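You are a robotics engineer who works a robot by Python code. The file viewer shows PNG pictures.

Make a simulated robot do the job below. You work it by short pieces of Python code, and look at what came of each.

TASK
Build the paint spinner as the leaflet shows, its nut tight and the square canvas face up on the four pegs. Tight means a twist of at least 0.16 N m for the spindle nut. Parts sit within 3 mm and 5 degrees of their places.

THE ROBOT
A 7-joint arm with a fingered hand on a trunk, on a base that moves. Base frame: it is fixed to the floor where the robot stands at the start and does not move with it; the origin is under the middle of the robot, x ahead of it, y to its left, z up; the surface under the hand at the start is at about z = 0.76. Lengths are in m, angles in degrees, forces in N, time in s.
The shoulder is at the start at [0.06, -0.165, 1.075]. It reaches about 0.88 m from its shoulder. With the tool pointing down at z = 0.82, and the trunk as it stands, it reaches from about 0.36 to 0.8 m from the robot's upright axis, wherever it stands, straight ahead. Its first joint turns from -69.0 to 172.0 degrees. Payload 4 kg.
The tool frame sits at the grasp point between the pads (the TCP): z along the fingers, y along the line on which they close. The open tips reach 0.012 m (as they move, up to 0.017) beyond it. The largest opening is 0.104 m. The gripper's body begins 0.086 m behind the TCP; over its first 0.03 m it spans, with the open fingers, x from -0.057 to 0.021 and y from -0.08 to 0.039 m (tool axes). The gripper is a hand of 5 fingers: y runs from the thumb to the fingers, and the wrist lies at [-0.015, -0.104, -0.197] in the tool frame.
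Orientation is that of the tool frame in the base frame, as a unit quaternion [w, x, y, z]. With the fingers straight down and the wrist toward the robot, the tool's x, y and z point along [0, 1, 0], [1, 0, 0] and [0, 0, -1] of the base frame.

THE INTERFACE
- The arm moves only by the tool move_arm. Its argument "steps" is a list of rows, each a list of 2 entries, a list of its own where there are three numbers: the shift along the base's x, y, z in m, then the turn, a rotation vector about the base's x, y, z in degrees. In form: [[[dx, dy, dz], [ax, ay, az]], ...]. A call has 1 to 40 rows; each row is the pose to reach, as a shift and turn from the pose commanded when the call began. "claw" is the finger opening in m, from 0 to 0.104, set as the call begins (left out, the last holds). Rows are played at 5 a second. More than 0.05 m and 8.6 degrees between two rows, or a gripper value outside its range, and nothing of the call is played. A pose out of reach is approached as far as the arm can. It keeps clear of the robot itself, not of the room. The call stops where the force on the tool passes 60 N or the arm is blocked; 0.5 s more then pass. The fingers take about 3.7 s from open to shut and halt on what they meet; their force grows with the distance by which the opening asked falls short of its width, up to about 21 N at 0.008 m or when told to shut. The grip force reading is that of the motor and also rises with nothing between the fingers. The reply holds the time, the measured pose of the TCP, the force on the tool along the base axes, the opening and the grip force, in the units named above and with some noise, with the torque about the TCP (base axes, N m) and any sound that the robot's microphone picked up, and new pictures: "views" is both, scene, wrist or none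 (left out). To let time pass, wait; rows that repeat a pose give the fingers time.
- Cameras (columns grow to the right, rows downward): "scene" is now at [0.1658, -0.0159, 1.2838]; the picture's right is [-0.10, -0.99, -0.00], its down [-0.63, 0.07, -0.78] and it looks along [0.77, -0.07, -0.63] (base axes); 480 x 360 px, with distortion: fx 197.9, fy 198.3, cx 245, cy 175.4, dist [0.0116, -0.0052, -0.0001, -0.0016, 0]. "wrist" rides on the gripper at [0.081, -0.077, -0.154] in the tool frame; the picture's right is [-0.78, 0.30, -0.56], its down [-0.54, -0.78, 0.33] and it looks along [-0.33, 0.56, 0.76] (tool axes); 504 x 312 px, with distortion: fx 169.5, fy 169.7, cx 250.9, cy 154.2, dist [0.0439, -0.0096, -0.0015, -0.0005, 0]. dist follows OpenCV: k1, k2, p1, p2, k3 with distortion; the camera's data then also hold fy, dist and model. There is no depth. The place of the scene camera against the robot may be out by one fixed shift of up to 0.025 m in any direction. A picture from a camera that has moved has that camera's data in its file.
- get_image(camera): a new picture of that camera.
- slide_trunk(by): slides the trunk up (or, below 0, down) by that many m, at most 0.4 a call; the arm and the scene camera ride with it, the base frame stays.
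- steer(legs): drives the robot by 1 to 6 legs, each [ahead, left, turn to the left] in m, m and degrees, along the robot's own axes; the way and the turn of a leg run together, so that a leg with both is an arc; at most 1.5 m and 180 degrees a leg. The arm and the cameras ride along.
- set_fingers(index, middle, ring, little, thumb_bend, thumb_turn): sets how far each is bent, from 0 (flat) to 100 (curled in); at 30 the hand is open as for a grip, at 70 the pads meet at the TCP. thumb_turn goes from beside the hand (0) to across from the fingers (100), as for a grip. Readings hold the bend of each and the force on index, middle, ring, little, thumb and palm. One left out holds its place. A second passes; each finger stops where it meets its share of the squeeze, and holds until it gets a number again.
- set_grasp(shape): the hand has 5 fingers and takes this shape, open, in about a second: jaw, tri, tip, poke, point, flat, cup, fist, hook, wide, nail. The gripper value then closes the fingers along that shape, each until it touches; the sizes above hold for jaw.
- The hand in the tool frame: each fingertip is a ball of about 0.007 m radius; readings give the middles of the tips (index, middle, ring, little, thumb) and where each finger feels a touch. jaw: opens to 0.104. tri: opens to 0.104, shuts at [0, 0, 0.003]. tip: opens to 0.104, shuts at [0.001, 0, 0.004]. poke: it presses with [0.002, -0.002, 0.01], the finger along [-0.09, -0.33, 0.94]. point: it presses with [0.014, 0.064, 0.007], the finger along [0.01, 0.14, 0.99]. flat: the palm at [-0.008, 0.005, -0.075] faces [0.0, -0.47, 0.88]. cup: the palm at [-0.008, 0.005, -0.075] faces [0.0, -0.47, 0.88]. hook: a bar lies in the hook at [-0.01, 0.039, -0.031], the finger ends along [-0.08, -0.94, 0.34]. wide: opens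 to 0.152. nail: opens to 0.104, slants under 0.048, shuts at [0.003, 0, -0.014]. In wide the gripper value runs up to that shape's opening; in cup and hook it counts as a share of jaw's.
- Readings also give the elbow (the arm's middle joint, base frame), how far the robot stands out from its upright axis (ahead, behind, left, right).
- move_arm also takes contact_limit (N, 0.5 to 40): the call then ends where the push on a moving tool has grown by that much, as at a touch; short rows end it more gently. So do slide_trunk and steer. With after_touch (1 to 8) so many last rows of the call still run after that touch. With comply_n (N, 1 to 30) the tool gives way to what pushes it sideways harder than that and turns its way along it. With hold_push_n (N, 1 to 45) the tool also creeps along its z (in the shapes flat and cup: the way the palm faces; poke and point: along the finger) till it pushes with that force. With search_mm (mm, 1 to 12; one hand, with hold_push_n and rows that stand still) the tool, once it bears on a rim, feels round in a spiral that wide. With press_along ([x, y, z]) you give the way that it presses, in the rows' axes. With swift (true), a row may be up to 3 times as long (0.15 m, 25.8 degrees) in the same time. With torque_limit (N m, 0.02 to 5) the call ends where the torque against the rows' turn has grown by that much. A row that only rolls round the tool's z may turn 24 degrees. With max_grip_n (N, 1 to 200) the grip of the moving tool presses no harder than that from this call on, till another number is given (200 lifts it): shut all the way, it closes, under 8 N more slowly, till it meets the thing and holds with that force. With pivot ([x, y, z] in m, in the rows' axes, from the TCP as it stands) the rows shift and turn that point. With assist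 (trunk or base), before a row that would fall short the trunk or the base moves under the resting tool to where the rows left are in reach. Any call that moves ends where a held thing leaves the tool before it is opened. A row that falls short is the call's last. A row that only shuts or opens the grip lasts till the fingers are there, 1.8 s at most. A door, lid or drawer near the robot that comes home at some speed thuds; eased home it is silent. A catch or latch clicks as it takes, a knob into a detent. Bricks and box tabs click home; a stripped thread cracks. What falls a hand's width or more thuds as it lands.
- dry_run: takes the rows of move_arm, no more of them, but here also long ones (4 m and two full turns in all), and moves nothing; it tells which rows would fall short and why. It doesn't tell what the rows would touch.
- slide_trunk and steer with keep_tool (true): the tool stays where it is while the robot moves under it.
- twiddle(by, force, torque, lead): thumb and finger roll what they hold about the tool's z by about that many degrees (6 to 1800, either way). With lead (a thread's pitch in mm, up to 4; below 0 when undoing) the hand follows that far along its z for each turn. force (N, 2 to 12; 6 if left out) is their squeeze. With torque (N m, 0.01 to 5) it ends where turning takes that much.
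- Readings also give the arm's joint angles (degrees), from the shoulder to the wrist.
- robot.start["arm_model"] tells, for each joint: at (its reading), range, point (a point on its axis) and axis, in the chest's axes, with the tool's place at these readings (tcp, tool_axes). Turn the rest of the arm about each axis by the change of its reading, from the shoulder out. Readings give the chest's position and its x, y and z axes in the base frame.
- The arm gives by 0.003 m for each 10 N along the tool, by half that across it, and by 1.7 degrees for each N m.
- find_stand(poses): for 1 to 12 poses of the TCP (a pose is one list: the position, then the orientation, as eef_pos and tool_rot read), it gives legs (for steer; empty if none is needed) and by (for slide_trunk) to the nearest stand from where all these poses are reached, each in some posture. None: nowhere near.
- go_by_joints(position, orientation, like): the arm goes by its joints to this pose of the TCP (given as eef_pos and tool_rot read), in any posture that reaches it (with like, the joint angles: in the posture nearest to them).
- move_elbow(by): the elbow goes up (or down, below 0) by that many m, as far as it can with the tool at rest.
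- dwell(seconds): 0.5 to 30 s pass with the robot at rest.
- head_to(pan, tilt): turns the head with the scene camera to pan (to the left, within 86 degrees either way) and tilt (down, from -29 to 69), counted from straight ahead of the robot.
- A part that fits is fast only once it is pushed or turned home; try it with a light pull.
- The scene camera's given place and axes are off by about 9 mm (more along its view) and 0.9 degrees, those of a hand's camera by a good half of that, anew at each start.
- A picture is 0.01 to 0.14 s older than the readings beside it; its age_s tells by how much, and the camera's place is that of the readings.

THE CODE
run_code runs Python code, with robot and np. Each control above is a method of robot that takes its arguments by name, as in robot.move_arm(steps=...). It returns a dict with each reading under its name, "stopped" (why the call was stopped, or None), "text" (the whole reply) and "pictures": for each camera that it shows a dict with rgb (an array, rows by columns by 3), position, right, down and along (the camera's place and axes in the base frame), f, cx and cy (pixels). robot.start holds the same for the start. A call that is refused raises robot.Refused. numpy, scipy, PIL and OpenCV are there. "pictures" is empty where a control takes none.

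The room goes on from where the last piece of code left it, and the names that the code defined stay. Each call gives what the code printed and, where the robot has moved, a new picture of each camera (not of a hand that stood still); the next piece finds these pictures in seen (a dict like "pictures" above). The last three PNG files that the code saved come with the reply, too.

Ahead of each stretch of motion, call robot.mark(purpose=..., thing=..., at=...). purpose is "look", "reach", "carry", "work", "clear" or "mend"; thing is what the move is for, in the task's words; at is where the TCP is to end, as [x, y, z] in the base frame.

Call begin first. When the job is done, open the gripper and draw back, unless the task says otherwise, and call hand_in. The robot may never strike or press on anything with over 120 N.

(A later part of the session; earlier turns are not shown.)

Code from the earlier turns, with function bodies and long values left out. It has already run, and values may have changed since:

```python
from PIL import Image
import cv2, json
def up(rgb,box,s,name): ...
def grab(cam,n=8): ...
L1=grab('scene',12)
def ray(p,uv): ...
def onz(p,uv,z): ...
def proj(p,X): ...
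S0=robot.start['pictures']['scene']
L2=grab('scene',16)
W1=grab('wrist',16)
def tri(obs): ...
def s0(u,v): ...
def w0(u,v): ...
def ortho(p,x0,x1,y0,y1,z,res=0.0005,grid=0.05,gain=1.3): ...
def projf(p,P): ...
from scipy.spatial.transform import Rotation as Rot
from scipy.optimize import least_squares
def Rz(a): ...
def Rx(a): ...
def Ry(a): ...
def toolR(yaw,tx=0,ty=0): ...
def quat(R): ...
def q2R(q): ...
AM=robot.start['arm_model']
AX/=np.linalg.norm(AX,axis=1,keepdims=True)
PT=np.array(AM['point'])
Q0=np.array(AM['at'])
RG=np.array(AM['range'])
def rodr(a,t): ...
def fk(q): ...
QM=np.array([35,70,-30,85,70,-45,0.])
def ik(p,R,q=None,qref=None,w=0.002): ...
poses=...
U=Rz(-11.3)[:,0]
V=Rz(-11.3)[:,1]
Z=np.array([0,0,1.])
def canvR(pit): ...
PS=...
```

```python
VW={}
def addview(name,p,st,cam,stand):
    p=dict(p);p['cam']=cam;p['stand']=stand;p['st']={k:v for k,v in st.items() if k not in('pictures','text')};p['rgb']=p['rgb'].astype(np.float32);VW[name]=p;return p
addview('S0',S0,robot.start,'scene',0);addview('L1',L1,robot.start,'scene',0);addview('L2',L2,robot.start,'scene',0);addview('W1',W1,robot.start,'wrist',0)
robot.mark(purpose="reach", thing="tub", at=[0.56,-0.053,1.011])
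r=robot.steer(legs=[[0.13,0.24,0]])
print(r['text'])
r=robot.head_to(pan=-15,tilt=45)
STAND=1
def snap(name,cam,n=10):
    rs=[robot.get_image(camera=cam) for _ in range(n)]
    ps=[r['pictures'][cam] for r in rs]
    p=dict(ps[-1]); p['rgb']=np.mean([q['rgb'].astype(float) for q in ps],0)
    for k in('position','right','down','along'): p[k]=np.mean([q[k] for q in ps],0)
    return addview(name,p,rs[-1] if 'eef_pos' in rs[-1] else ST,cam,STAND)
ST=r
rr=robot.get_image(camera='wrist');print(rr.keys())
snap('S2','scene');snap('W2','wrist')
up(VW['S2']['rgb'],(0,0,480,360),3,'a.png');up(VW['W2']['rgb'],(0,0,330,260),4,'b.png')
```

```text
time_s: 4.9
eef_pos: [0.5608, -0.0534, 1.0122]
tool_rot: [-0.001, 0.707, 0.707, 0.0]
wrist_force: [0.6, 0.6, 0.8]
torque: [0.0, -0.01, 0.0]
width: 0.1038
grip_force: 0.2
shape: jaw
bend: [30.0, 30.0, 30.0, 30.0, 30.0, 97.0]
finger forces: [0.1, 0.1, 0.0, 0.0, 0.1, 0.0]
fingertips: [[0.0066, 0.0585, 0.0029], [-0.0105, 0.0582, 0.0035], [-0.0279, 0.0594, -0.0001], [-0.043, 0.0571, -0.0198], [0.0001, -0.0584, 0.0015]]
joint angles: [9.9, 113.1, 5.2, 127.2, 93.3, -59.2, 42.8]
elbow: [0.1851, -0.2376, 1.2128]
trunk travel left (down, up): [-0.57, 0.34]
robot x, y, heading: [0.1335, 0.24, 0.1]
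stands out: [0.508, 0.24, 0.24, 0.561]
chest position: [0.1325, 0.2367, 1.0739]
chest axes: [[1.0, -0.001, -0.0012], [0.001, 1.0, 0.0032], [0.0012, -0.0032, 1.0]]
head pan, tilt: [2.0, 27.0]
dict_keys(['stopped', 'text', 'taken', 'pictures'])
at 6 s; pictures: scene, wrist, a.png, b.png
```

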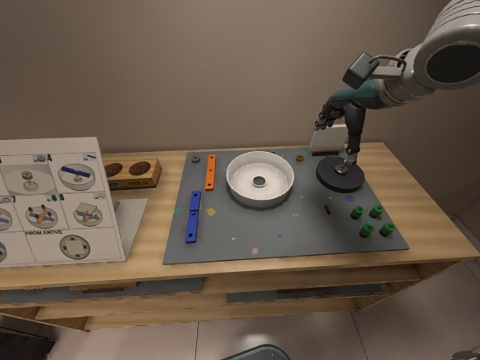

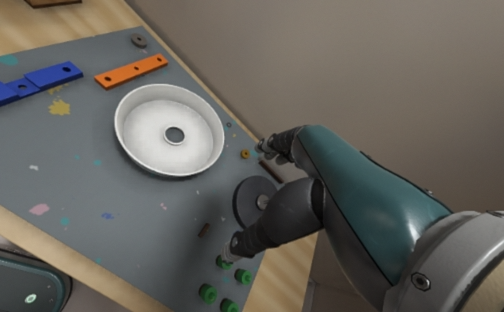

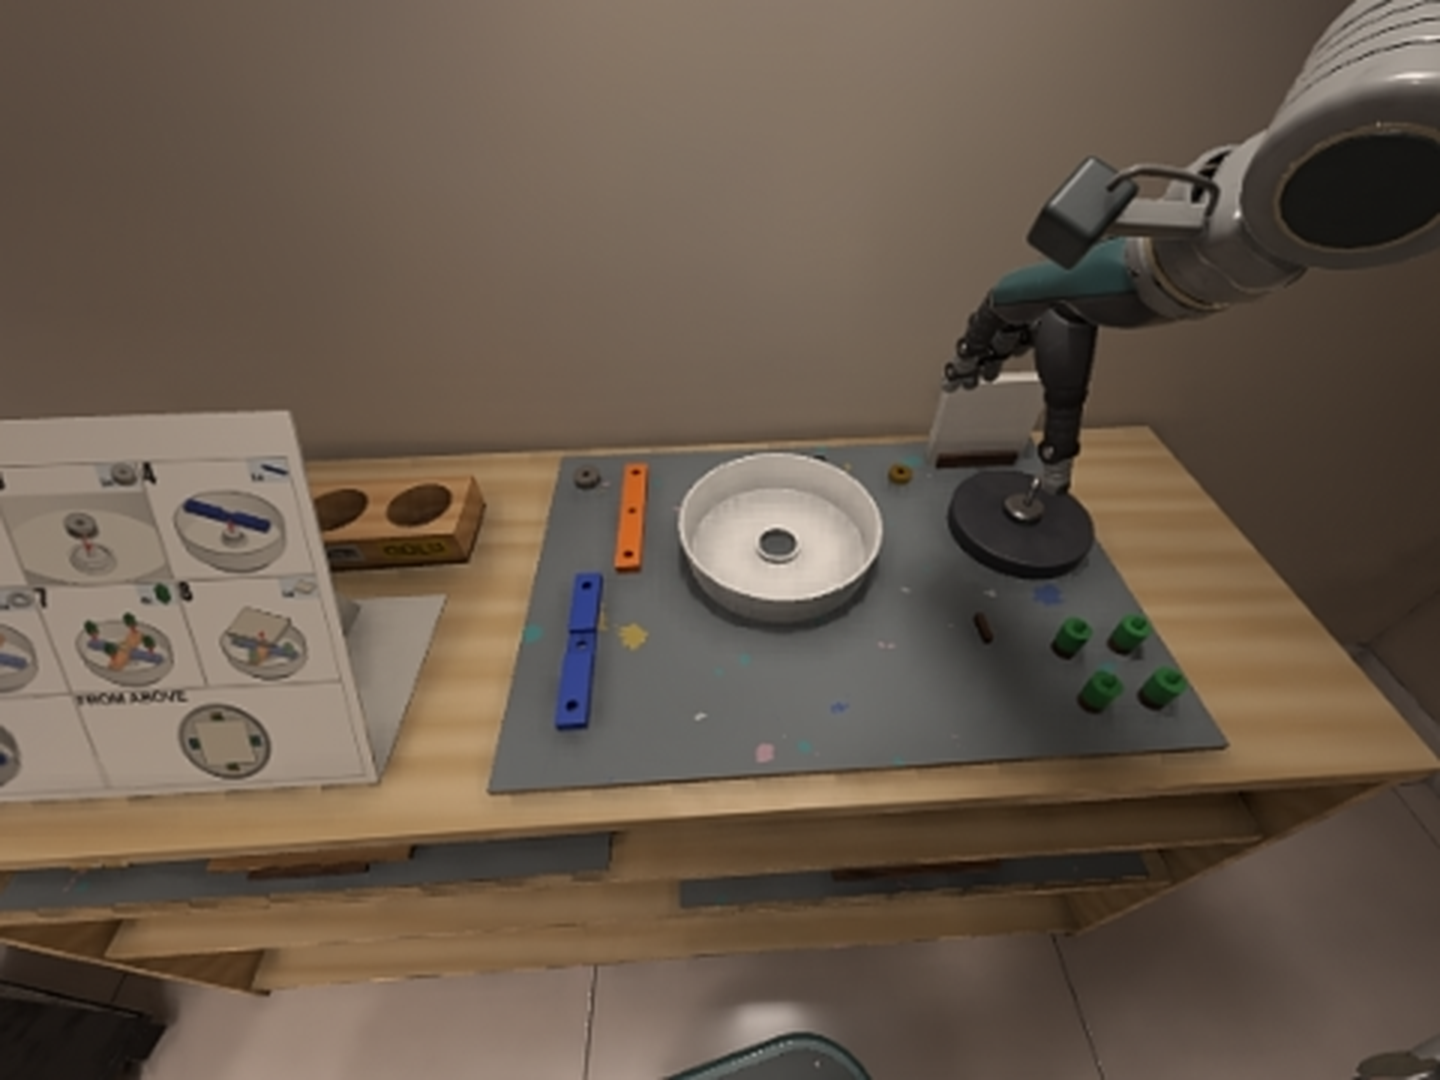

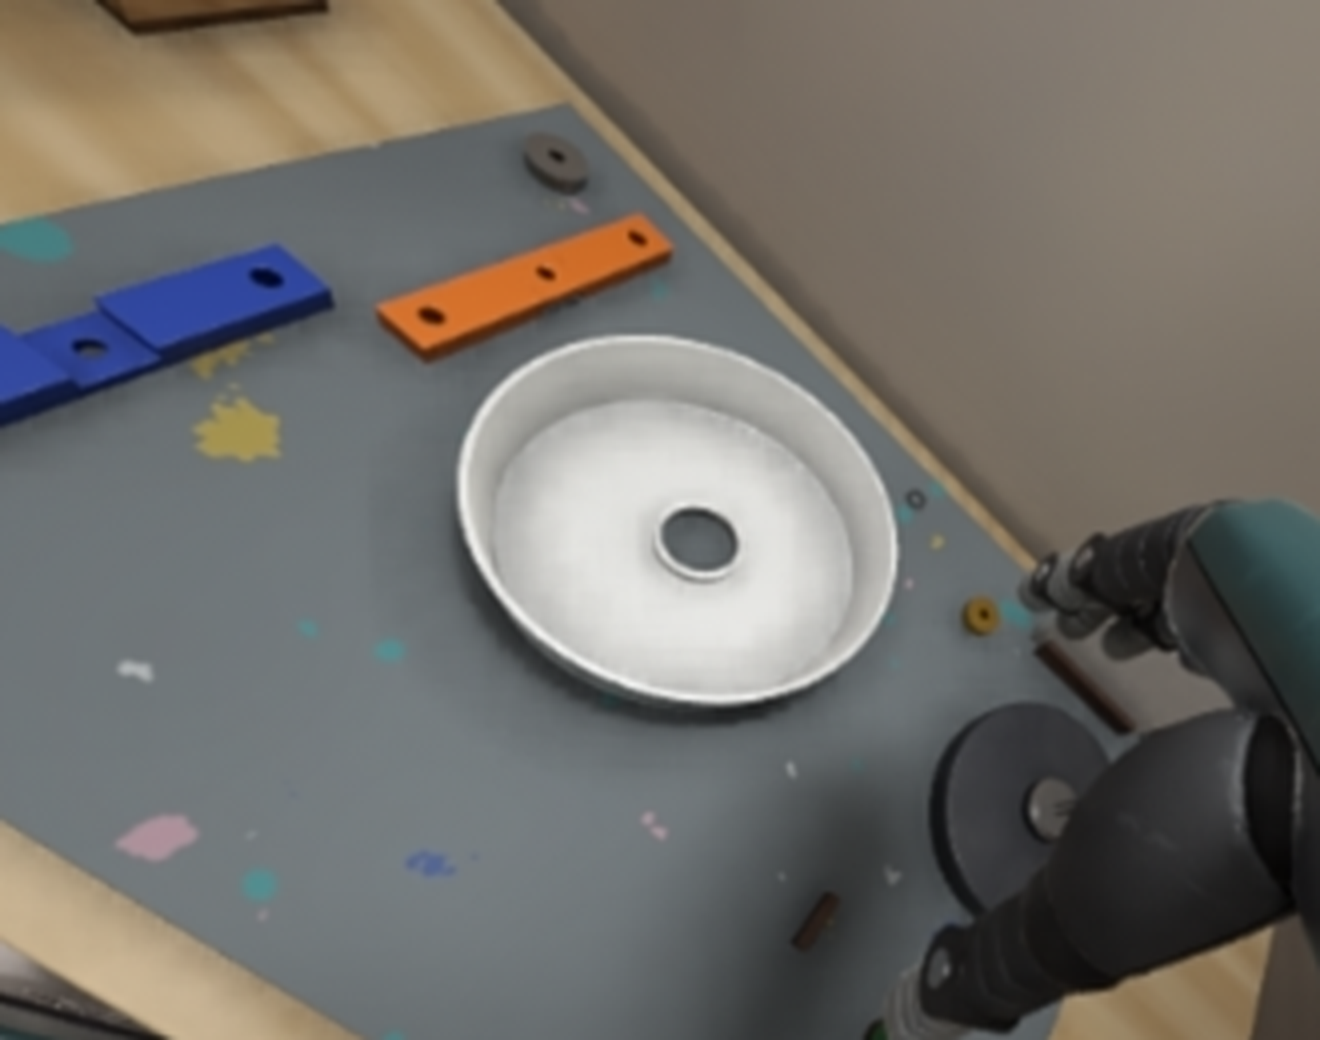

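```python
lm0=dict(teal1=(177,511,.014),yellow=(318,555,.02),teal2=(464,636,.009),teal3=(423,645,.006),white3=(385,704,.008),pinkbig=(453,773,.012),teal4=(504,778,.007),blue2=(565,740,.011),pink=(665,667,.010),white=(738,582,.008),white2=(861,623,.008),blue=(942,650,.019),teal5=(946,781,.009),teal6=(887,296,.014),yellow2=(764,273,.007),pink2=(756,348,.006),teal7=(789,551,.006),teal8=(1049,724,.006),teal9=(607,828,.005),tiny=(771,662,.005),pink3=(313,200,.007),pink4=(692,816,.005),wash=(720,243,.009))
LM={k:np.array([1.05-v[1]*.0007,0.45-v[0]*.0007]) for k,v in lm0.items()};LR={k:v[2] for k,v in lm0.items()}
OBS={}
for k in LM: OBS[('L2',k)]=projf(VW['L2'],np.r_[LM[k],0.763])[0]
for k,b in dict(blue=(880,701),pink=(410,442),white=(643,446),white2=(790,601),wash=(884,218),blue2=(38,378),teal5=(772,855),teal6=(1025,386),teal2=(12,133)).items(): OBS[('W1',k)]=w0(*b)
for k,b in dict(teal1=(33,238),yellow=(238,432),teal2=(389,650),white3=(136,669),pinkbig=(157,837),teal4=(260,884),blue2=(429,863),pink=(654,826),white=(791,769),wash=(916,498),white2=(892,875)).items(): OBS[('W2',k)]=np.array(b)/4-.5
for k,b in dict(teal1=(532,633),yellow=(633,635),teal2=(744,659),white3=(700,716),pinkbig=(765,752),blue2=(839,707),pink=(886,645),blue=(1047,595)).items(): OBS[('S2',k)]=np.array(b)/3-.5
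CAL=dict(wrist=np.zeros(6),scene=np.zeros(6),shift=np.zeros(3),zm=0.763,st0=np.zeros(3));DV={}
def cor(p,cal=None,dv=None):
    cal=CAL if cal is None else cal
    if isinstance(p,str):
        dv=DV.get(p) if dv is None else dv;p=VW[p]
    q=dict(p);R=np.stack([p['right'],p['down'],p['along']],1);u,_,vt=np.linalg.svd(R);R=u@vt
    c=cal[p['cam']];pos=p['position']+R@c[:3];R=R@Rot.from_rotvec(c[3:]).as_matrix()
    if p['cam']=='scene': pos=pos+cal['shift']
    if p['stand']==0:
        M=Rz(np.degrees(cal['st0'][2]));pos=M@pos+np.r_[cal['st0'][:2],0];R=M@R
    if dv is not None:
        pos=pos+dv[:3];R=Rot.from_rotvec(dv[3:]).as_matrix()@R
    q['position']=pos;q['right'],q['down'],q['along']=R.T
    return q
TOBS=[];ZT=[]
def BA(verbose=True):
    global CAL
    names=sorted({k for _,k in OBS});views=sorted({v for v,_ in OBS})
    x0=np.r_[CAL['wrist'],CAL['scene'],CAL['shift'],CAL['zm'],CAL['st0'],np.concatenate([LM[k] for k in names]),np.concatenate([DV.get(v,np.zeros(6)) for v in views])]
    idx={v:([names.index(k) for (vv,k) in OBS if vv==v],np.array([OBS[(vv,k)] for (vv,k) in OBS if vv==v])) for v in views}
    def un(x):
        return dict(wrist=x[:6],scene=x[6:12],shift=x[12:15],zm=x[15],st0=x[16:19]),x[19:19+2*len(names)].reshape(-1,2),x[19+2*len(names):].reshape(-1,6)
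    def f(x,rep=False):
        cal,L,dv=un(x);out=[];P=np.c_[L,np.full(len(L),cal['zm'])]
        for i,v in enumerate(views):
            e=projf(cor(VW[v],cal,dv[i]),P[idx[v][0]])-idx[v][1]
            if rep: print(v,len(e),'rms',round(np.sqrt((e**2).mean()),2),'dv',np.round(dv[i][:3]*1e3,1),np.round(np.degrees(dv[i][3:]),2),[(names[idx[v][0][j]],np.round(e[j],1)) for j in range(len(e)) if np.abs(e[j]).max()>0.8])
            e=e.ravel()/0.2;out.append(e/(1+(e/2.5)**2)**0.25)
        for v,X,uv,s in TOBS:
            e=projf(cor(VW[v],cal,np.zeros(6)),X)[0]-uv;out.append(e/s)
            if rep: print('tip',v,e)
        out+=[cal['wrist']/np.r_[[.004]*3,[.007]*3],cal['scene']/np.r_[[.008]*3,[.012]*3],cal['shift']/.012,[(cal['zm']-.763)/.01],cal['st0']/[.003,.003,.004],(dv/np.r_[[.0004]*3,[.0015]*3]).ravel(),[(cal['zm']-z)/s for z,s in ZT]]
        return np.concatenate(out)
    s=least_squares(f,x0,x_scale=0.001)
    CAL,L,dv=un(s.x)
    for i,k in enumerate(names): LM[k]=L[i]
    for i,v in enumerate(views): DV[v]=dv[i]
    sd=np.sqrt(np.diag(np.linalg.inv(s.jac.T@s.jac)))
    if verbose: f(s.x,True)
    print(CAL);print('sd wrist',sd[:6],'zm',sd[15],'lm',sd[19:23])
def blob(p,k,show=None):
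    r=LR[k];X=np.r_[LM[k],CAL['zm']];uv=projf(p,X)[0];h,w=p['rgb'].shape[:2]
    if (X-p['position'])@p['along']<0.03: return None
    pix=np.linalg.norm(X-p['position'])/p['f']
    R=r+1.5*pix;g=np.linspace(-R*1.3,R*1.3,41);A,B=np.meshgrid(g,g,indexing='ij')
    P=X+np.stack([A,B,0*A],-1);m=projf(p,P.reshape(-1,3)).reshape(41,41,2).astype(np.float32)
    rr=np.hypot(A,B);inn=rr<R*1.3
    if m[inn].min()<0 or m[inn][:,0].max()>w-1 or m[inn][:,1].max()>h-1: return None
    im=cv2.remap(p['rgb'],m[...,0],m[...,1],cv2.INTER_LINEAR)
    ring=(rr>R)&inn;D=np.stack([np.ones_like(A),A/R,B/R],-1)
    co=np.linalg.lstsq(D[ring],im[ring],rcond=None)[0];bg=D@co;d=(im-bg)/bg.mean(-1,keepdims=True)*100
    c=co[0]
    if not(0.9<c[1]/c[0]<1.25 and 0.88<c[2]/c[0]<1.3 and c.mean()>45): return None
    ns=np.sqrt((d[ring]**2).sum(-1).mean())
    mag=np.linalg.norm(d,axis=-1)*(rr<R);col=(d*(mag**2)[...,None]).sum((0,1));col/=np.linalg.norm(col)
    s=(d@col)*(rr<R)
    if s.max()<7*ns or s.max()<10 or ns>6: return None
    wt=np.clip(s-0.2*s.max(),0,None);c=(P*wt[...,None]).sum((0,1))/wt.sum()
    if np.linalg.norm(c-X)>0.6*R: return None
    return projf(p,c)[0]
def detect(v):
    p=cor(v)
    for k in LM:
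        OBS.pop((v,k),None);b=blob(p,k)
        if b is not None: OBS[(v,k)]=b
BA()
for it in range(2):
    for v in VW: detect(v)
    BA(it==1)
```

```text
L2 23 rms 0.08 dv [-0.   0.1  0. ] [0.05 0.02 0.03] []
S2 8 rms 0.13 dv [ 0.  -0.1 -0.1] [-0.05  0.01 -0.02] []
W1 9 rms 0.11 dv [ 0.  -0.1 -0.2] [-0.05  0.   -0.02] []
W2 11 rms 0.08 dv [-0.   0.1  0.2] [ 0.04 -0.01  0.01] []
{'wrist': array([ 0.0001, -0.0009,  0.0013, -0.0007,  0.0084,  0.0007]), 'scene': array([-0.0034, -0.0051,  0.0063, -0.0227,  0.0026,  0.0113]), 'shift': array([-0.0126,  0.0003, -0.0085]), 'zm': np.float64(0.7729108063436866), 'st0': array([-0.0006,  0.0001,  0.0005])}
sd wrist [0.0038 0.0038 0.0037 0.0038 0.0032 0.0039] zm 0.005161835733916931 lm [0.0044 0.0046 0.0041 0.004 ]
{'wrist': array([ 0.0001, -0.0011,  0.0012,  0.0007,  0.0063,  0.    ]), 'scene': array([-0.0066, -0.0073,  0.0082, -0.0248,  0.0031,  0.0094]), 'shift': array([-0.0136, -0.0012, -0.0095]), 'zm': np.float64(0.7726774772841111), 'st0': array([-0.0005,  0.0002,  0.0003])}
sd wrist [0.0038 0.0038 0.0037 0.0038 0.0039 0.004 ] zm 0.005111709574206708 lm [0.0041 0.004  0.0043 0.0041]
L1 10 rms 0.04 dv [-0.  0. -0.] [-0.01 -0.01  0.02] []
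L2 9 rms 0.05 dv [-0.  0. -0.] [0.02 0.03 0.02] []
S0 10 rms 0.1 dv [0.  0.1 0. ] [ 0.05 -0.02 -0.01] []
S2 10 rms 0.1 dv [-0.  -0.2 -0. ] [-0.05  0.03 -0.02] []
W1 9 rms 0.05 dv [ 0.  -0.2 -0.1] [-0.06  0.01  0.  ] []
W2 12 rms 0.06 dv [0.  0.2 0.1] [ 0.05 -0.02 -0.01] []
{'wrist': array([ 0.0001, -0.0011,  0.0011,  0.0008,  0.0065,  0.    ]), 'scene': array([-0.0068, -0.0072,  0.0082, -0.0248,  0.0032,  0.0093]), 'shift': array([-0.0136, -0.0012, -0.0095]), 'zm': np.float64(0.7726178395846371), 'st0': array([-0.0005,  0.0002,  0.0002])}
sd wrist [0.0038 0.0038 0.0037 0.0038 0.0039 0.004 ] zm 0.005113587914087285 lm [0.0041 0.004  0.0043 0.0041]
at 6 s; pictures: none, as the robot has not moved
```

```python
def toolpose(st): return np.array(st['eef_pos']),q2R(st['tool_rot'])
def circ(c,r,n=72,R=None):
    t=np.linspace(0,2*np.pi,n,endpoint=False);P=np.stack([r*np.cos(t),r*np.sin(t),0*t],1)
    return np.array(c)+(P if R is None else P@R.T)
def ball(p,c,r=0.007):
    d=c-p['position'];d/=np.linalg.norm(d);a=np.cross(d,[0.3,0.2,1]);a/=np.linalg.norm(a)
    return circ(c,r,24,np.stack([a,np.cross(d,a),d],1))
def tipsW(st):
    t,R=toolpose(st);return t+np.array(st['fingertips'])@R.T
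def crop(v,X,half,size=600,curves=(),gain=1.4,tips=False,gamma=1.0):
    p=cor(v) if isinstance(v,str) else v
    c=projf(p,X)[0] if len(X)==3 else np.array(X,float);c=np.round(c);s=size/(2*half)
    M=np.array([[s,0,size/2-s*c[0]],[0,s,size/2-s*c[1]]])
    im=(255*np.clip(cv2.warpAffine(p['rgb'],M,(size,size),flags=cv2.INTER_CUBIC)*gain/255,0,1)**gamma).astype(np.uint8).copy()
    curves=list(curves)
    if tips: curves+=[ball(p,t) for t in tipsW(p['st'])]
    for C in curves:
        q=projf(p,C)@M[:,:2].T+M[:,2]
        for a in q: cv2.circle(im,(int(round(a[0])),int(round(a[1]))),1,(255,0,0),-1)
    cv2.putText(im,'%s c=(%d,%d) s=%.1f'%(v if isinstance(v,str) else '',c[0],c[1],s),(3,14),0,0.5,(255,255,0))
    return im
def mont(ims,name,n=3):
    ims=list(ims)
    while len(ims)%n and len(ims)>n: ims.append(np.zeros_like(ims[0]))
    Image.fromarray(np.vstack([np.hstack(ims[i:i+n]) for i in range(0,len(ims),n)])).save(name)
mont([crop(v,tipsW(VW[v]['st'])[i],20,480,tips=True,gain=2) for i in(0,4) for v in('W1','S0','S2')],'a.png')
print(tri([(cor('S0'),s0(954,224)),(cor('W1'),w0(1060,518)),(cor('S2'),np.array([1036,483])/3-.5)]))
print(tri([(cor('S0'),s0(947,267)),(cor('W1'),w0(1028,564)),(cor('S2'),np.array([1024,507])/3-.5)]))
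print(tri([(cor('S0'),s0(565,282)),(cor('W1'),w0(516,142)),(cor('W2'),np.array([698,540])/4-.5)]))
```

```text
(array([ 0.647 , -0.2113,  0.8462]), [array([-0.01,  0.42]), array([-0.41,  0.43]), array([-0.04, -0.9 ])])
(array([ 0.6457, -0.2113,  0.8091]), [array([-0.03,  0.28]), array([ 0.14, -0.25]), array([ 0.08, -0.09])])
(array([0.6882, 0.0543, 0.7855]), [array([-0.15,  0.07]), array([-0.06, -0.07]), array([0.32, 0.1 ])])
at 6 s; pictures: a.png
```

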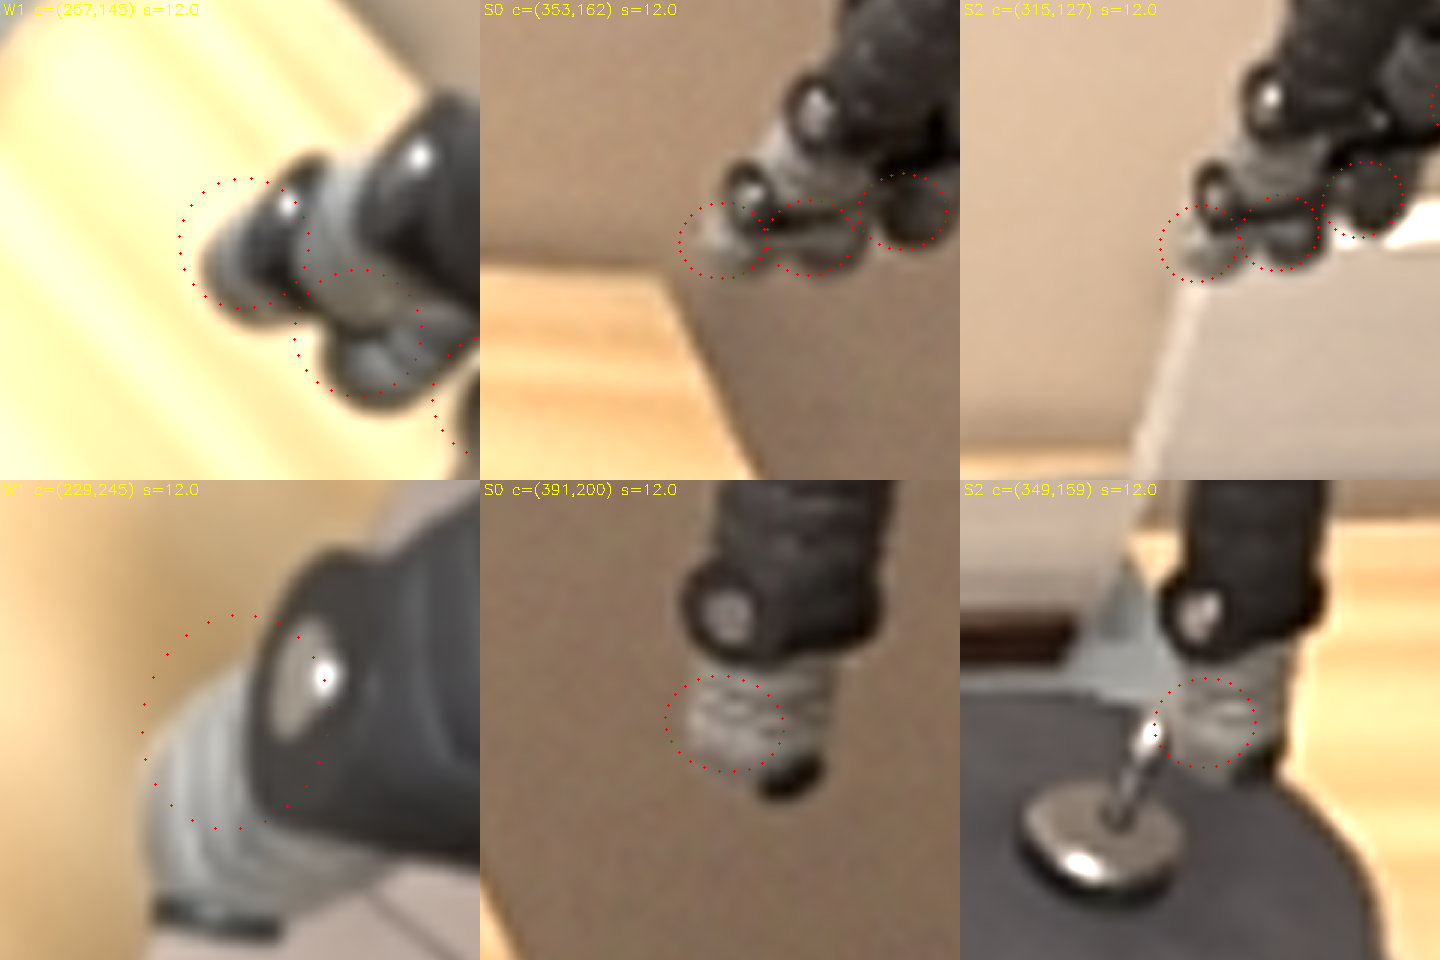

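```python
from scipy.ndimage import map_coordinates
def edges(p,P,T,win=2.5,pol=0,thr=4,ch=None,ctr=None):
    a=projf(p,P);b=projf(p,P+T*1e-4);t=b-a;t/=np.linalg.norm(t,axis=1,keepdims=True);n=np.stack([t[:,1],-t[:,0]],1)
    if ctr is not None:
        n*=np.sign(((a-projf(p,ctr))*n).sum(1))[:,None]
    s=np.arange(-win-.5,win+.51,.25);q=a[:,None]+s[None,:,None]*n[:,None]
    I=np.stack([map_coordinates(p['rgb'][...,c],[q[...,1],q[...,0]],order=1,mode='nearest') for c in range(3)],-1)
    G=I[:,4:]-I[:,:-4];ss=s[2:-2]
    g=np.linalg.norm(G,axis=-1)/1.73 if pol==0 else pol*(G@(np.ones(3)/3 if ch is None else np.array(ch)))
    i=g.argmax(1);ar=np.arange(len(g));ok=(g[ar,i]>thr)&(i>0)&(i<len(ss)-1)
    w=np.clip(g-0.6*g[ar,i][:,None],0,None)*(np.abs(ss[None]-ss[i][:,None])<1.3);o=(w*ss).sum(1)/(w.sum(1)+1e-9)
    h,wd=p['rgb'].shape[:2];ok&=(a[:,0]>2)&(a[:,0]<wd-3)&(a[:,1]>2)&(a[:,1]<h-3)
    return a+o[:,None]*n,n,ok
def fitcirc(vs,c,r,fix='',arc=(0,180),pol=0,win=2.5,ch=None,thr=4,tilt=None,quiet=False):
    # arc: range of |angle| from the direction facing the camera
    x=np.r_[c,r,(0,0) if tilt is None else tilt].astype(float);free=[i for i,k in enumerate('xyzr') if k not in fix]+([] if tilt is None else [4,5])
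    t=np.linspace(0,2*np.pi,72,endpoint=False);ps=[cor(v) if isinstance(v,str) else v for v in vs]
    def mod(x):
        R=Rot.from_rotvec([x[4],x[5],0]).as_matrix();return circ(x[:3],x[3],72,R),np.stack([-np.sin(t),np.cos(t),0*t],1)@R.T
    for it in range(4):
        P,T=mod(x);E=[]
        for p in ps:
            e,n,ok=edges(p,P,T,win if it<2 else min(win,1.5),pol,thr,ch,x[:3]);d=p['position']-x[:3]
            an=np.abs((np.degrees(t-np.arctan2(d[1],d[0]))+180)%360-180);ok&=(an>=arc[0])&(an<=arc[1]);E.append((e,n,ok))
        def f(y):
            xx=x.copy();xx[free]=y;P=mod(xx)[0]
            return np.concatenate([((projf(p,P)-e)*n).sum(1)[ok] for p,(e,n,ok) in zip(ps,E)])
        s=least_squares(f,x[free],loss='cauchy',f_scale=0.3,x_scale=0.001);x[free]=s.x
    if not quiet: print(x if tilt is not None else x[:4],'n',len(s.fun),'med',round(np.median(np.abs(s.fun)),2))
    return x if tilt is not None else x[:4]
vs=['W1','W2','S0','S2','L2']
rim=fitcirc(vs,[0.688,0.054,0.827],0.107,pol=-1,win=4)
flo=fitcirc(vs,[0.688,0.054,0.776],0.097,pol=-1,win=3,arc=(110,180),thr=2)
col=fitcirc(vs,[0.688,0.054,0.786],0.021,pol=1,arc=(0,100))
bt=fitcirc(['W1','S0','L1','L2'],[0.646,-0.211,0.79],0.075,win=3,thr=2)
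hub=fitcirc(['W1','S0','L1','L2','S2'],[0.646,-0.211,0.809],0.02,pol=-1)
cs=[circ(x[:3],x[3]) for x in(rim,flo,col,bt,hub)]
mont([crop('W2',rim[:3],65,480,cs),crop('S2',rim[:3],45,480,cs),crop('W1',col[:3],30,480,cs),crop('W1',bt[:3],40,480,cs,2),crop('L1',bt[:3],40,480,cs,2),crop('S2',bt[:3],35,480,cs,2)],'a.png')
mont([crop(v,[0.53,-0.105,0.777],14,480,gain=2) for v in('W1','W2','L1')]+[crop(v,[0.46,-0.19,0.79],35,480,gain=2) for v in('W1','S2','L1')],'b.png')
mont([crop(v,[0.765,-0.225,0.83],35,480,gain=1.6) for v in('W1','S0','L1')]+[crop(v,[0.78,-0.085,0.777],22,480,gain=2) for v in('W1','W2','L1')],'c.png')
```

```text
[0.6897 0.0538 0.8225 0.105 ] n 329 med 0.11
[0.6906 0.054  0.7779 0.0931] n 124 med 0.1
[0.69   0.054  0.7854 0.0202] n 200 med 0.1
[ 0.6458 -0.2121  0.7967  0.0741] n 271 med 0.15
[ 0.6457 -0.2113  0.809   0.019 ] n 348 med 0.26
at 6 s; pictures: a.png, b.png, c.png
```

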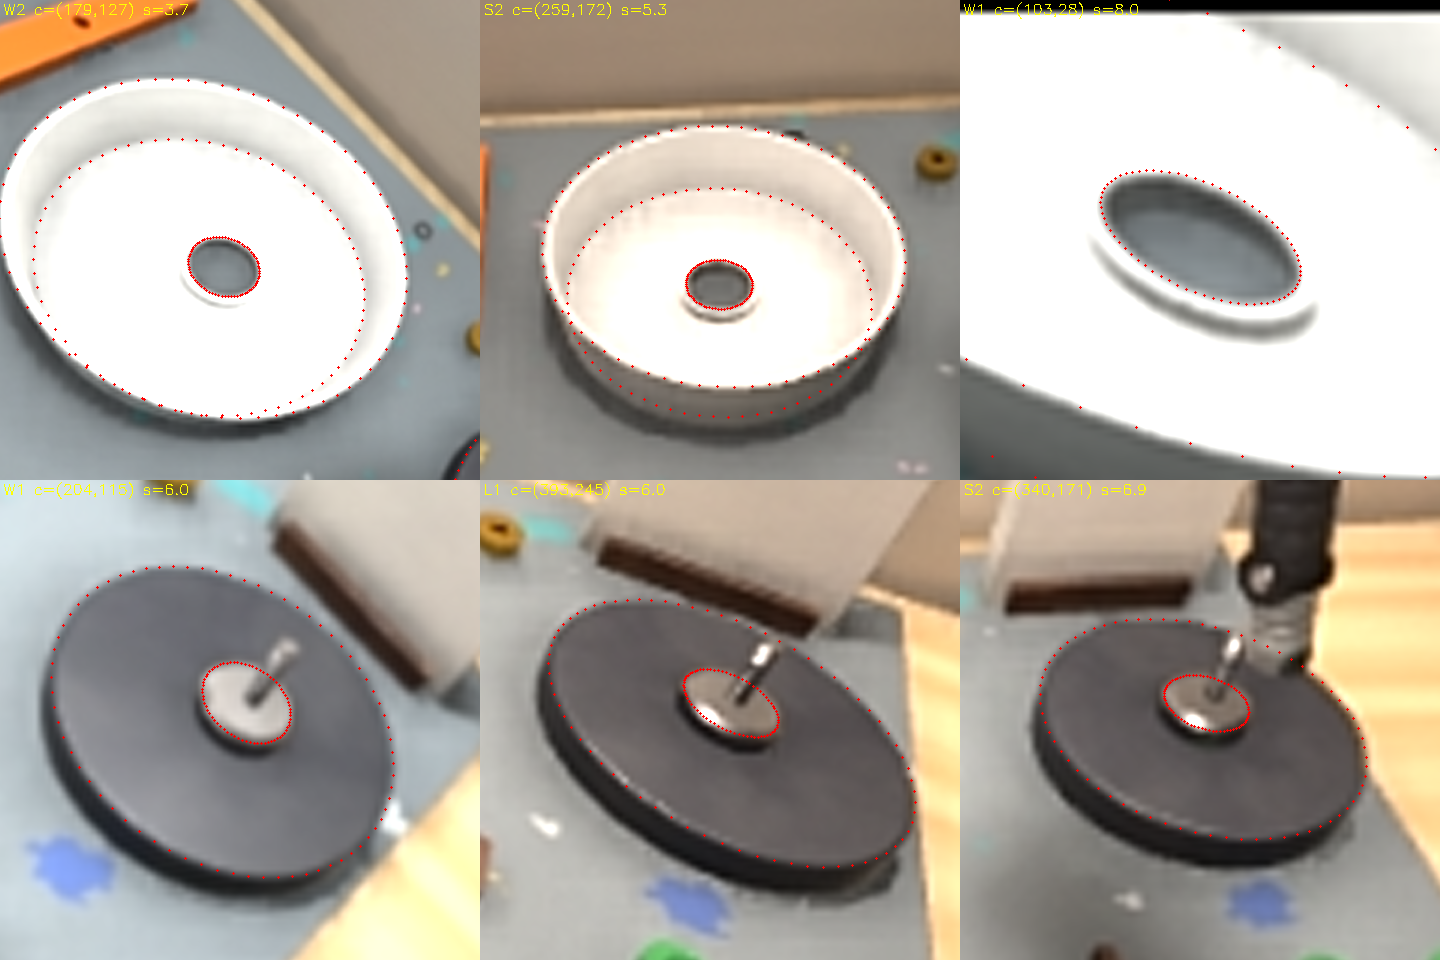

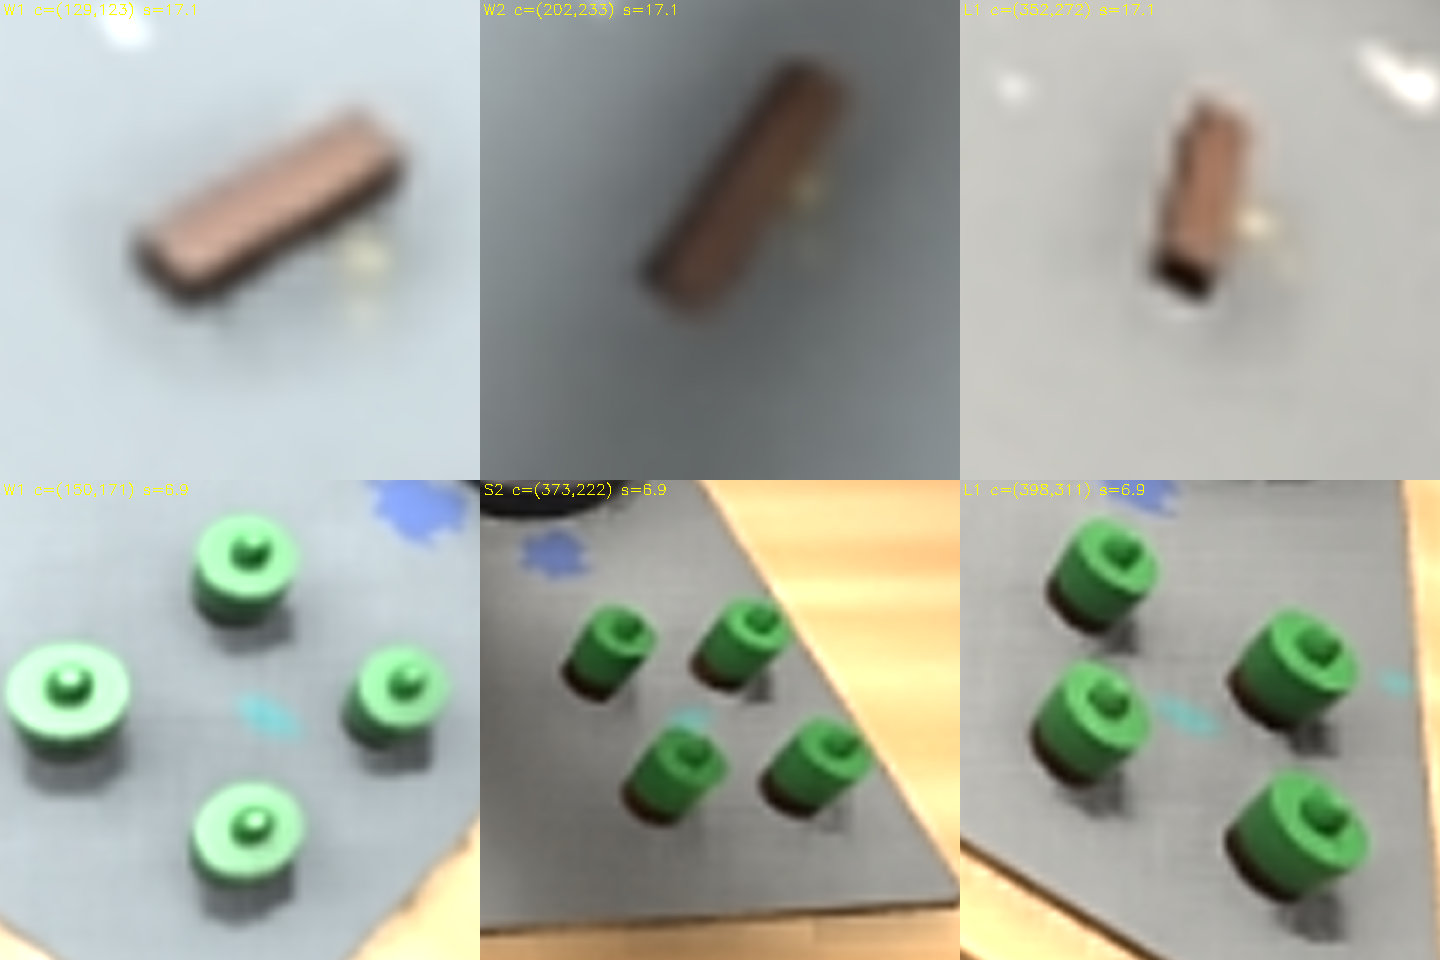

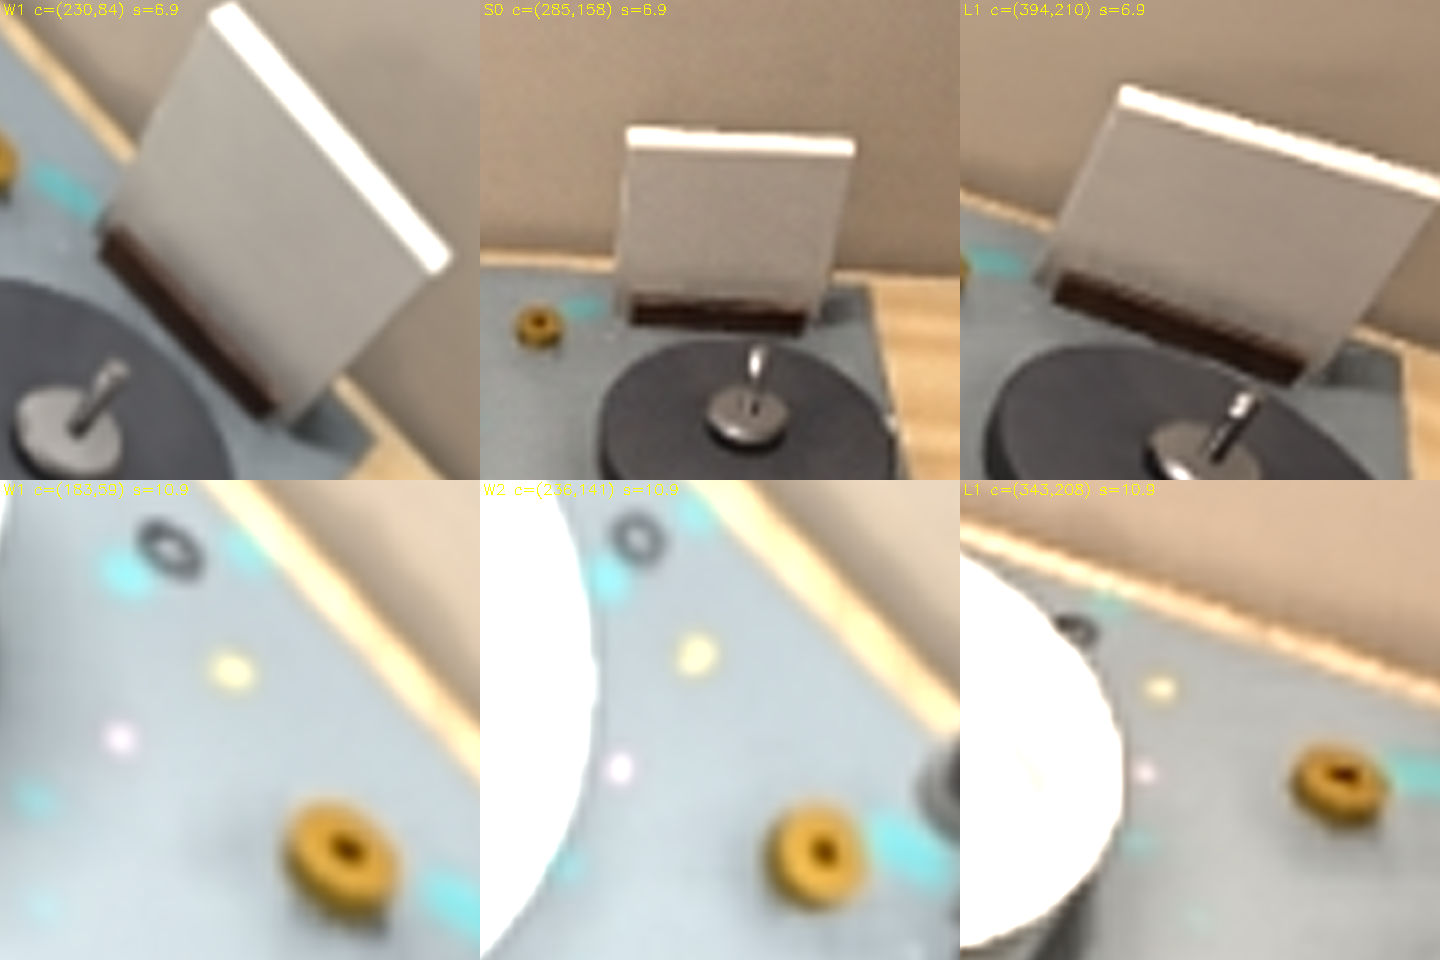

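```python
def cp(v,c,s,u,w,size=480): return (cor(v),np.array(c)+(np.array([u,w])-size/2)/s)
s=480/70
cTL=tri([cp('W1',(230,84),s,209,17),cp('S0',(285,158),s,626-480,142),cp('L1',(394,210),s,1118-960,103)])
cTR=tri([cp('W1',(230,84),s,434,275),cp('S0',(285,158),s,853-480,156)])
cBR=tri([cp('W1',(230,84),s,283,428),cp('S0',(285,158),s,818-480,328),cp('L1',(394,210),s,1314-960,385)])
print(cTL,cTR,cBR);print([(c[0]-hub[:3])@U for c in(cTL,cTR,cBR)],np.linalg.norm(cTL[0]-cTR[0]))
from scipy.spatial.transform import Slerp
from scipy.ndimage import gaussian_filter1d
def rows_for(wps,v=0.035,w=6.5,blend=0.012,st=None):
    p0,R_0=toolpose(ST if st is None else st);Ps=[p0];Rs=[R_0]
    for p,R in wps: Ps.append(np.array(p,float));Rs.append(Rs[-1] if R is None else R)
    Ps=np.array(Ps);RR=Rot.from_matrix(np.array(Rs))
    d=np.maximum(np.maximum(np.linalg.norm(np.diff(Ps,axis=0),axis=1)/v,np.degrees((RR[1:]*RR[:-1].inv()).magnitude())/w),1e-4);S=np.r_[0,np.cumsum(d)]
    g=np.linspace(0,S[-1],400);P=np.stack([np.interp(g,S,Ps[:,i]) for i in range(3)],1);A=(Slerp(S,RR)(g)*RR[0].inv()).as_rotvec(degrees=True)
    X=np.c_[P-p0,A]
    if len(wps)>1:
        sg=min(blend/v/S[-1]*400,60);Xe=np.r_[2*X[0]-X[:0:-1],X,2*X[-1]-X[-2::-1]];X=gaussian_filter1d(Xe,sg,axis=0)[399:799]
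    n=int(min(40,max(2,np.ceil(S[-1]+min(2,S[-1])))));k=np.arange(n);sp=np.minimum(1,np.minimum(k+1,n-k)/3);t=np.cumsum(sp)/sp.sum()*S[-1]
    Y=np.stack([np.interp(t,g,X[:,i]) for i in range(6)],1)
    return [[y[:3].tolist(),y[3:].tolist()] for y in Y]
def show(r,full=False):
    global ST
    ST=r
    if full: print(r['text']);return
    skip=('time_s','shape','elbow','trunk travel','robot x','stands out','chest','head pan','tool_rot','bend','fingertips')
    print(' | '.join(l for l in r['text'].split('\n') if not l.startswith(skip)))
def go(wps,v=0.035,w=6.5,blend=0.012,hold=0,full=False,**kw):
    rows=rows_for(wps,v,w,blend);rows+=[rows[-1]]*hold
    r=robot.move_arm(steps=rows,**kw);show(r,full);return r
def dry(wps,**k): print(robot.dry_run(steps=rows_for(wps,**k))['text'])
def still(n=2,full=False,**kw):
    r=robot.move_arm(steps=[[[0,0,0],[0,0,0]]]*n,**kw);show(r,full);return r
Rt=toolR(40,-18);dirv=Rz(40)[:,0]
pre=rim[:3]-0.102*dirv+[0,0,0.045]
dry([(pre+[0,0,0.03],Rt),(pre,Rt)])
dry([(pre,Rt),(pre-[0,0,.07],Rt),(pre+[0,0,.03],Rt),(pre+[-.044,-.265,.03],Rt),(pre+[-.044,-.265,-.05],Rt)])
```

```text
(array([ 0.7755, -0.1712,  0.8898]), [array([-0.  , -0.09]), array([0.12, 0.17]), array([-0.08, -0.17])]) (array([ 0.7546, -0.2891,  0.886 ]), [array([-0.05,  0.09]), array([-0.01, -0.07])]) (array([ 0.7467, -0.286 ,  0.7756]), [array([-0.13,  0.45]), array([-0.17, -0.17]), array([ 0.09, -0.19])])
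[np.float64(0.11935199441028937), np.float64(0.12197787110426404), np.float64(0.11360657091509249)] 0.11981617951579943
every row is in reach
fingertips at the last pose, as now bent (base frame): [[0.651, 0.03, 0.883], [0.663, 0.018, 0.882], [0.673, 0.004, 0.886], [0.677, -0.013, 0.903], [0.569, -0.046, 0.847]]
every row is in reach
fingertips at the last pose, as now bent (base frame): [[0.607, -0.235, 0.833], [0.619, -0.247, 0.832], [0.629, -0.261, 0.836], [0.633, -0.278, 0.853], [0.525, -0.311, 0.797]]
at 6 s; pictures: scene, wrist
```

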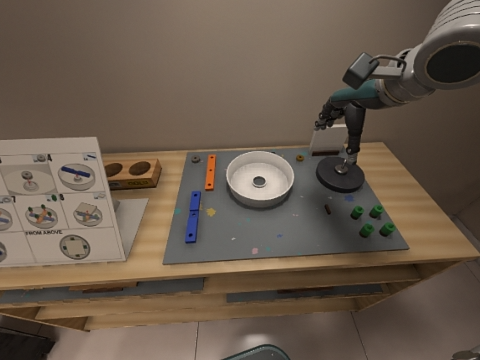

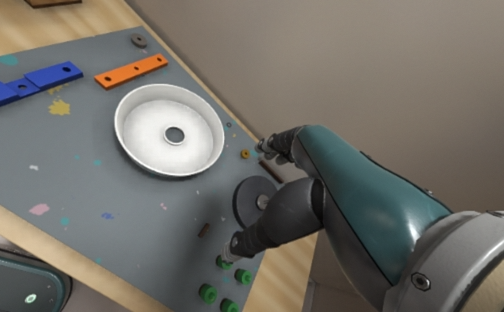

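```python
gp=rim[:3]-0.0985*dirv+[0,0,-0.026]
robot.mark(purpose="reach", thing="tub", at=gp.tolist())
go([(pre+[0,0,0.03],Rt),(pre,Rt)],claw=0.035,full=True)
NV=[3]
def look(ba=False,n=8):
    i=NV[0];NV[0]+=1
    for c,k in(('wrist','W'),('scene','S')):
        snap(k+str(i),c,n);detect(k+str(i))
    print('views',i,[sum(1 for v,_ in OBS if v==k+str(i)) for k in 'WS'])
    if ba: BA()
    return 'W'+str(i),'S'+str(i)
w,s=look(True)
def camtool(v):
    p=VW[v];t,R=toolpose(p['st']);return R.T@(p['position']-t),R.T@np.stack([p['right'],p['down'],p['along']],1)
for v in('W1','W2','W3'): print(camtool(v)[0],Rot.from_matrix(camtool(v)[1]).as_rotvec(degrees=True))
```

```text
time_s: 9.2
eef_pos: [0.6124, -0.011, 0.8681]
tool_rot: [0.065, 0.419, 0.895, 0.141]
wrist_force: [0.1, 0.1, -0.3]
torque: [-0.02, 0.01, 0.02]
width: 0.0356
grip_force: 0.0
shape: jaw
bend: [57.0, 56.0, 56.0, 56.0, 56.0, 100.0]
finger forces: [0.0, 0.0, 0.0, 0.1, 0.0, 0.0]
fingertips: [[0.0056, 0.0235, 0.0035], [-0.0104, 0.0255, 0.0043], [-0.0276, 0.0247, -0.0002], [-0.0413, 0.0273, -0.0121], [-0.0001, -0.0246, 0.0028]]
joint angles: [16.2, 88.3, -24.5, 119.4, 100.1, -30.0, -19.3]
elbow: [0.2155, -0.261, 1.0626]
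joints allow a turn about the tool's z of: [0.0, -180.0]
trunk travel left (down, up): [-0.57, 0.34]
robot x, y, heading: [0.1338, 0.2404, 0.1]
stands out: [0.539, 0.24, 0.24, 0.576]
chest position: [0.1329, 0.2366, 1.0739]
chest axes: [[1.0, -0.0012, -0.0013], [0.0012, 1.0, 0.0037], [0.0013, -0.0037, 1.0]]
head pan, tilt: [-15.0, 44.9]
views 3 [7, 7]
L1 10 rms 0.05 dv [-0.  0. -0.] [-0.   -0.    0.02] []
L2 9 rms 0.05 dv [-0.  0. -0.] [0.03 0.03 0.02] []
S0 10 rms 0.1 dv [0.  0.2 0. ] [ 0.06 -0.02 -0.01] []
S2 10 rms 0.1 dv [ 0.  -0.1 -0. ] [-0.03  0.02 -0.02] []
S3 7 rms 0.08 dv [-0.  -0.1  0.1] [-0.05  0.01 -0.  ] []
W1 9 rms 0.06 dv [-0.  -0.2 -0. ] [-0.06 -0.    0.  ] []
W2 12 rms 0.06 dv [0.  0.2 0. ] [ 0.06 -0.02 -0.03] []
W3 7 rms 0.04 dv [ 0.  0. -0.] [-0.03 -0.01  0.02] []
{'wrist': array([ 0.0008, -0.0017,  0.0026, -0.0003,  0.0074, -0.0014]), 'scene': array([-0.0068, -0.0074,  0.0087, -0.0255,  0.0035,  0.0088]), 'shift': array([-0.0129, -0.0024, -0.0095]), 'zm': np.float64(0.771616256924221), 'st0': array([-0.0006,  0.0003, -0.0002])}
sd wrist [0.0032 0.0016 0.0022 0.0035 0.0032 0.0033] zm 0.0035409479924578026 lm [0.0014 0.0019 0.0014 0.0019]
[ 0.0808 -0.0764 -0.1554] [-38.5123  38.4984 143.6489]
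[ 0.0801 -0.0757 -0.1532] [-38.6025  38.4556 143.591 ]
[ 0.0826 -0.0777 -0.1545] [-38.4588  38.6116 143.6465]
at 9 s; pictures: scene, wrist
```

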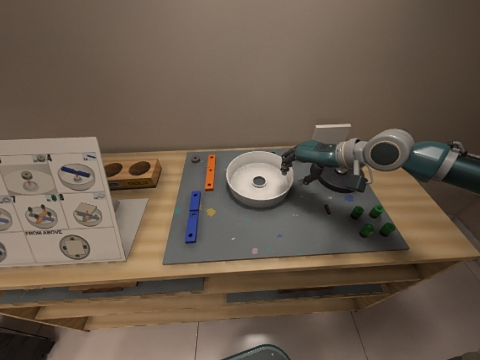

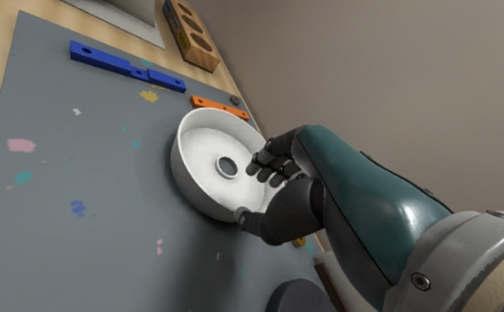

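```python
print(np.array([np.r_[q['position'],q['along']] for q in [robot.get_image(camera='wrist')['pictures']['wrist'] for _ in range(4)]]))
for v in('W1','W2','W3'): print(VW[v]['position'],VW[v]['st']['eef_pos'])
vs=['W1','W2','W3','S0','S2']
rim=fitcirc(vs,rim[:3],rim[3],pol=-1);col=fitcirc(vs,col[:3],col[3],pol=1,arc=(0,100))
bt=fitcirc(['W1','S0','L1','L2'],bt[:3],bt[3],thr=2);hub=fitcirc(['W1','S0','L1','L2','S2'],hub[:3],hub[3],pol=-1)
cs=[circ(x[:3],x[3]) for x in(rim,col)]
mont([crop('W3',rim[:3],70,700,cs,1.2,tips=True),crop('S3',ST['eef_pos'],40,700,cs,1.6,tips=True)],'a.png')
```

```text
[[ 0.4665 -0.0255  0.9915  0.7983  0.2348 -0.5547]
 [ 0.4665 -0.0255  0.9915  0.7983  0.2348 -0.5547]
 [ 0.4665 -0.0255  0.9915  0.7983  0.2348 -0.5547]
 [ 0.4665 -0.0255  0.9915  0.7983  0.2348 -0.5547]]
[ 0.3552 -0.2123  1.1668] [0.4314, -0.2929, 1.0112]
[0.4854 0.0264 1.1656] [0.5609, -0.0535, 1.0122]
[ 0.4665 -0.0255  0.9915] [0.6124, -0.011, 0.8681]
[0.6911 0.0525 0.8215 0.105 ] n 305 med 0.1
[0.6914 0.0528 0.7835 0.0201] n 200 med 0.1
[ 0.6469 -0.2137  0.7959  0.0742] n 271 med 0.15
[ 0.6469 -0.2128  0.8082  0.019 ] n 348 med 0.26
at 9 s; pictures: a.png
```

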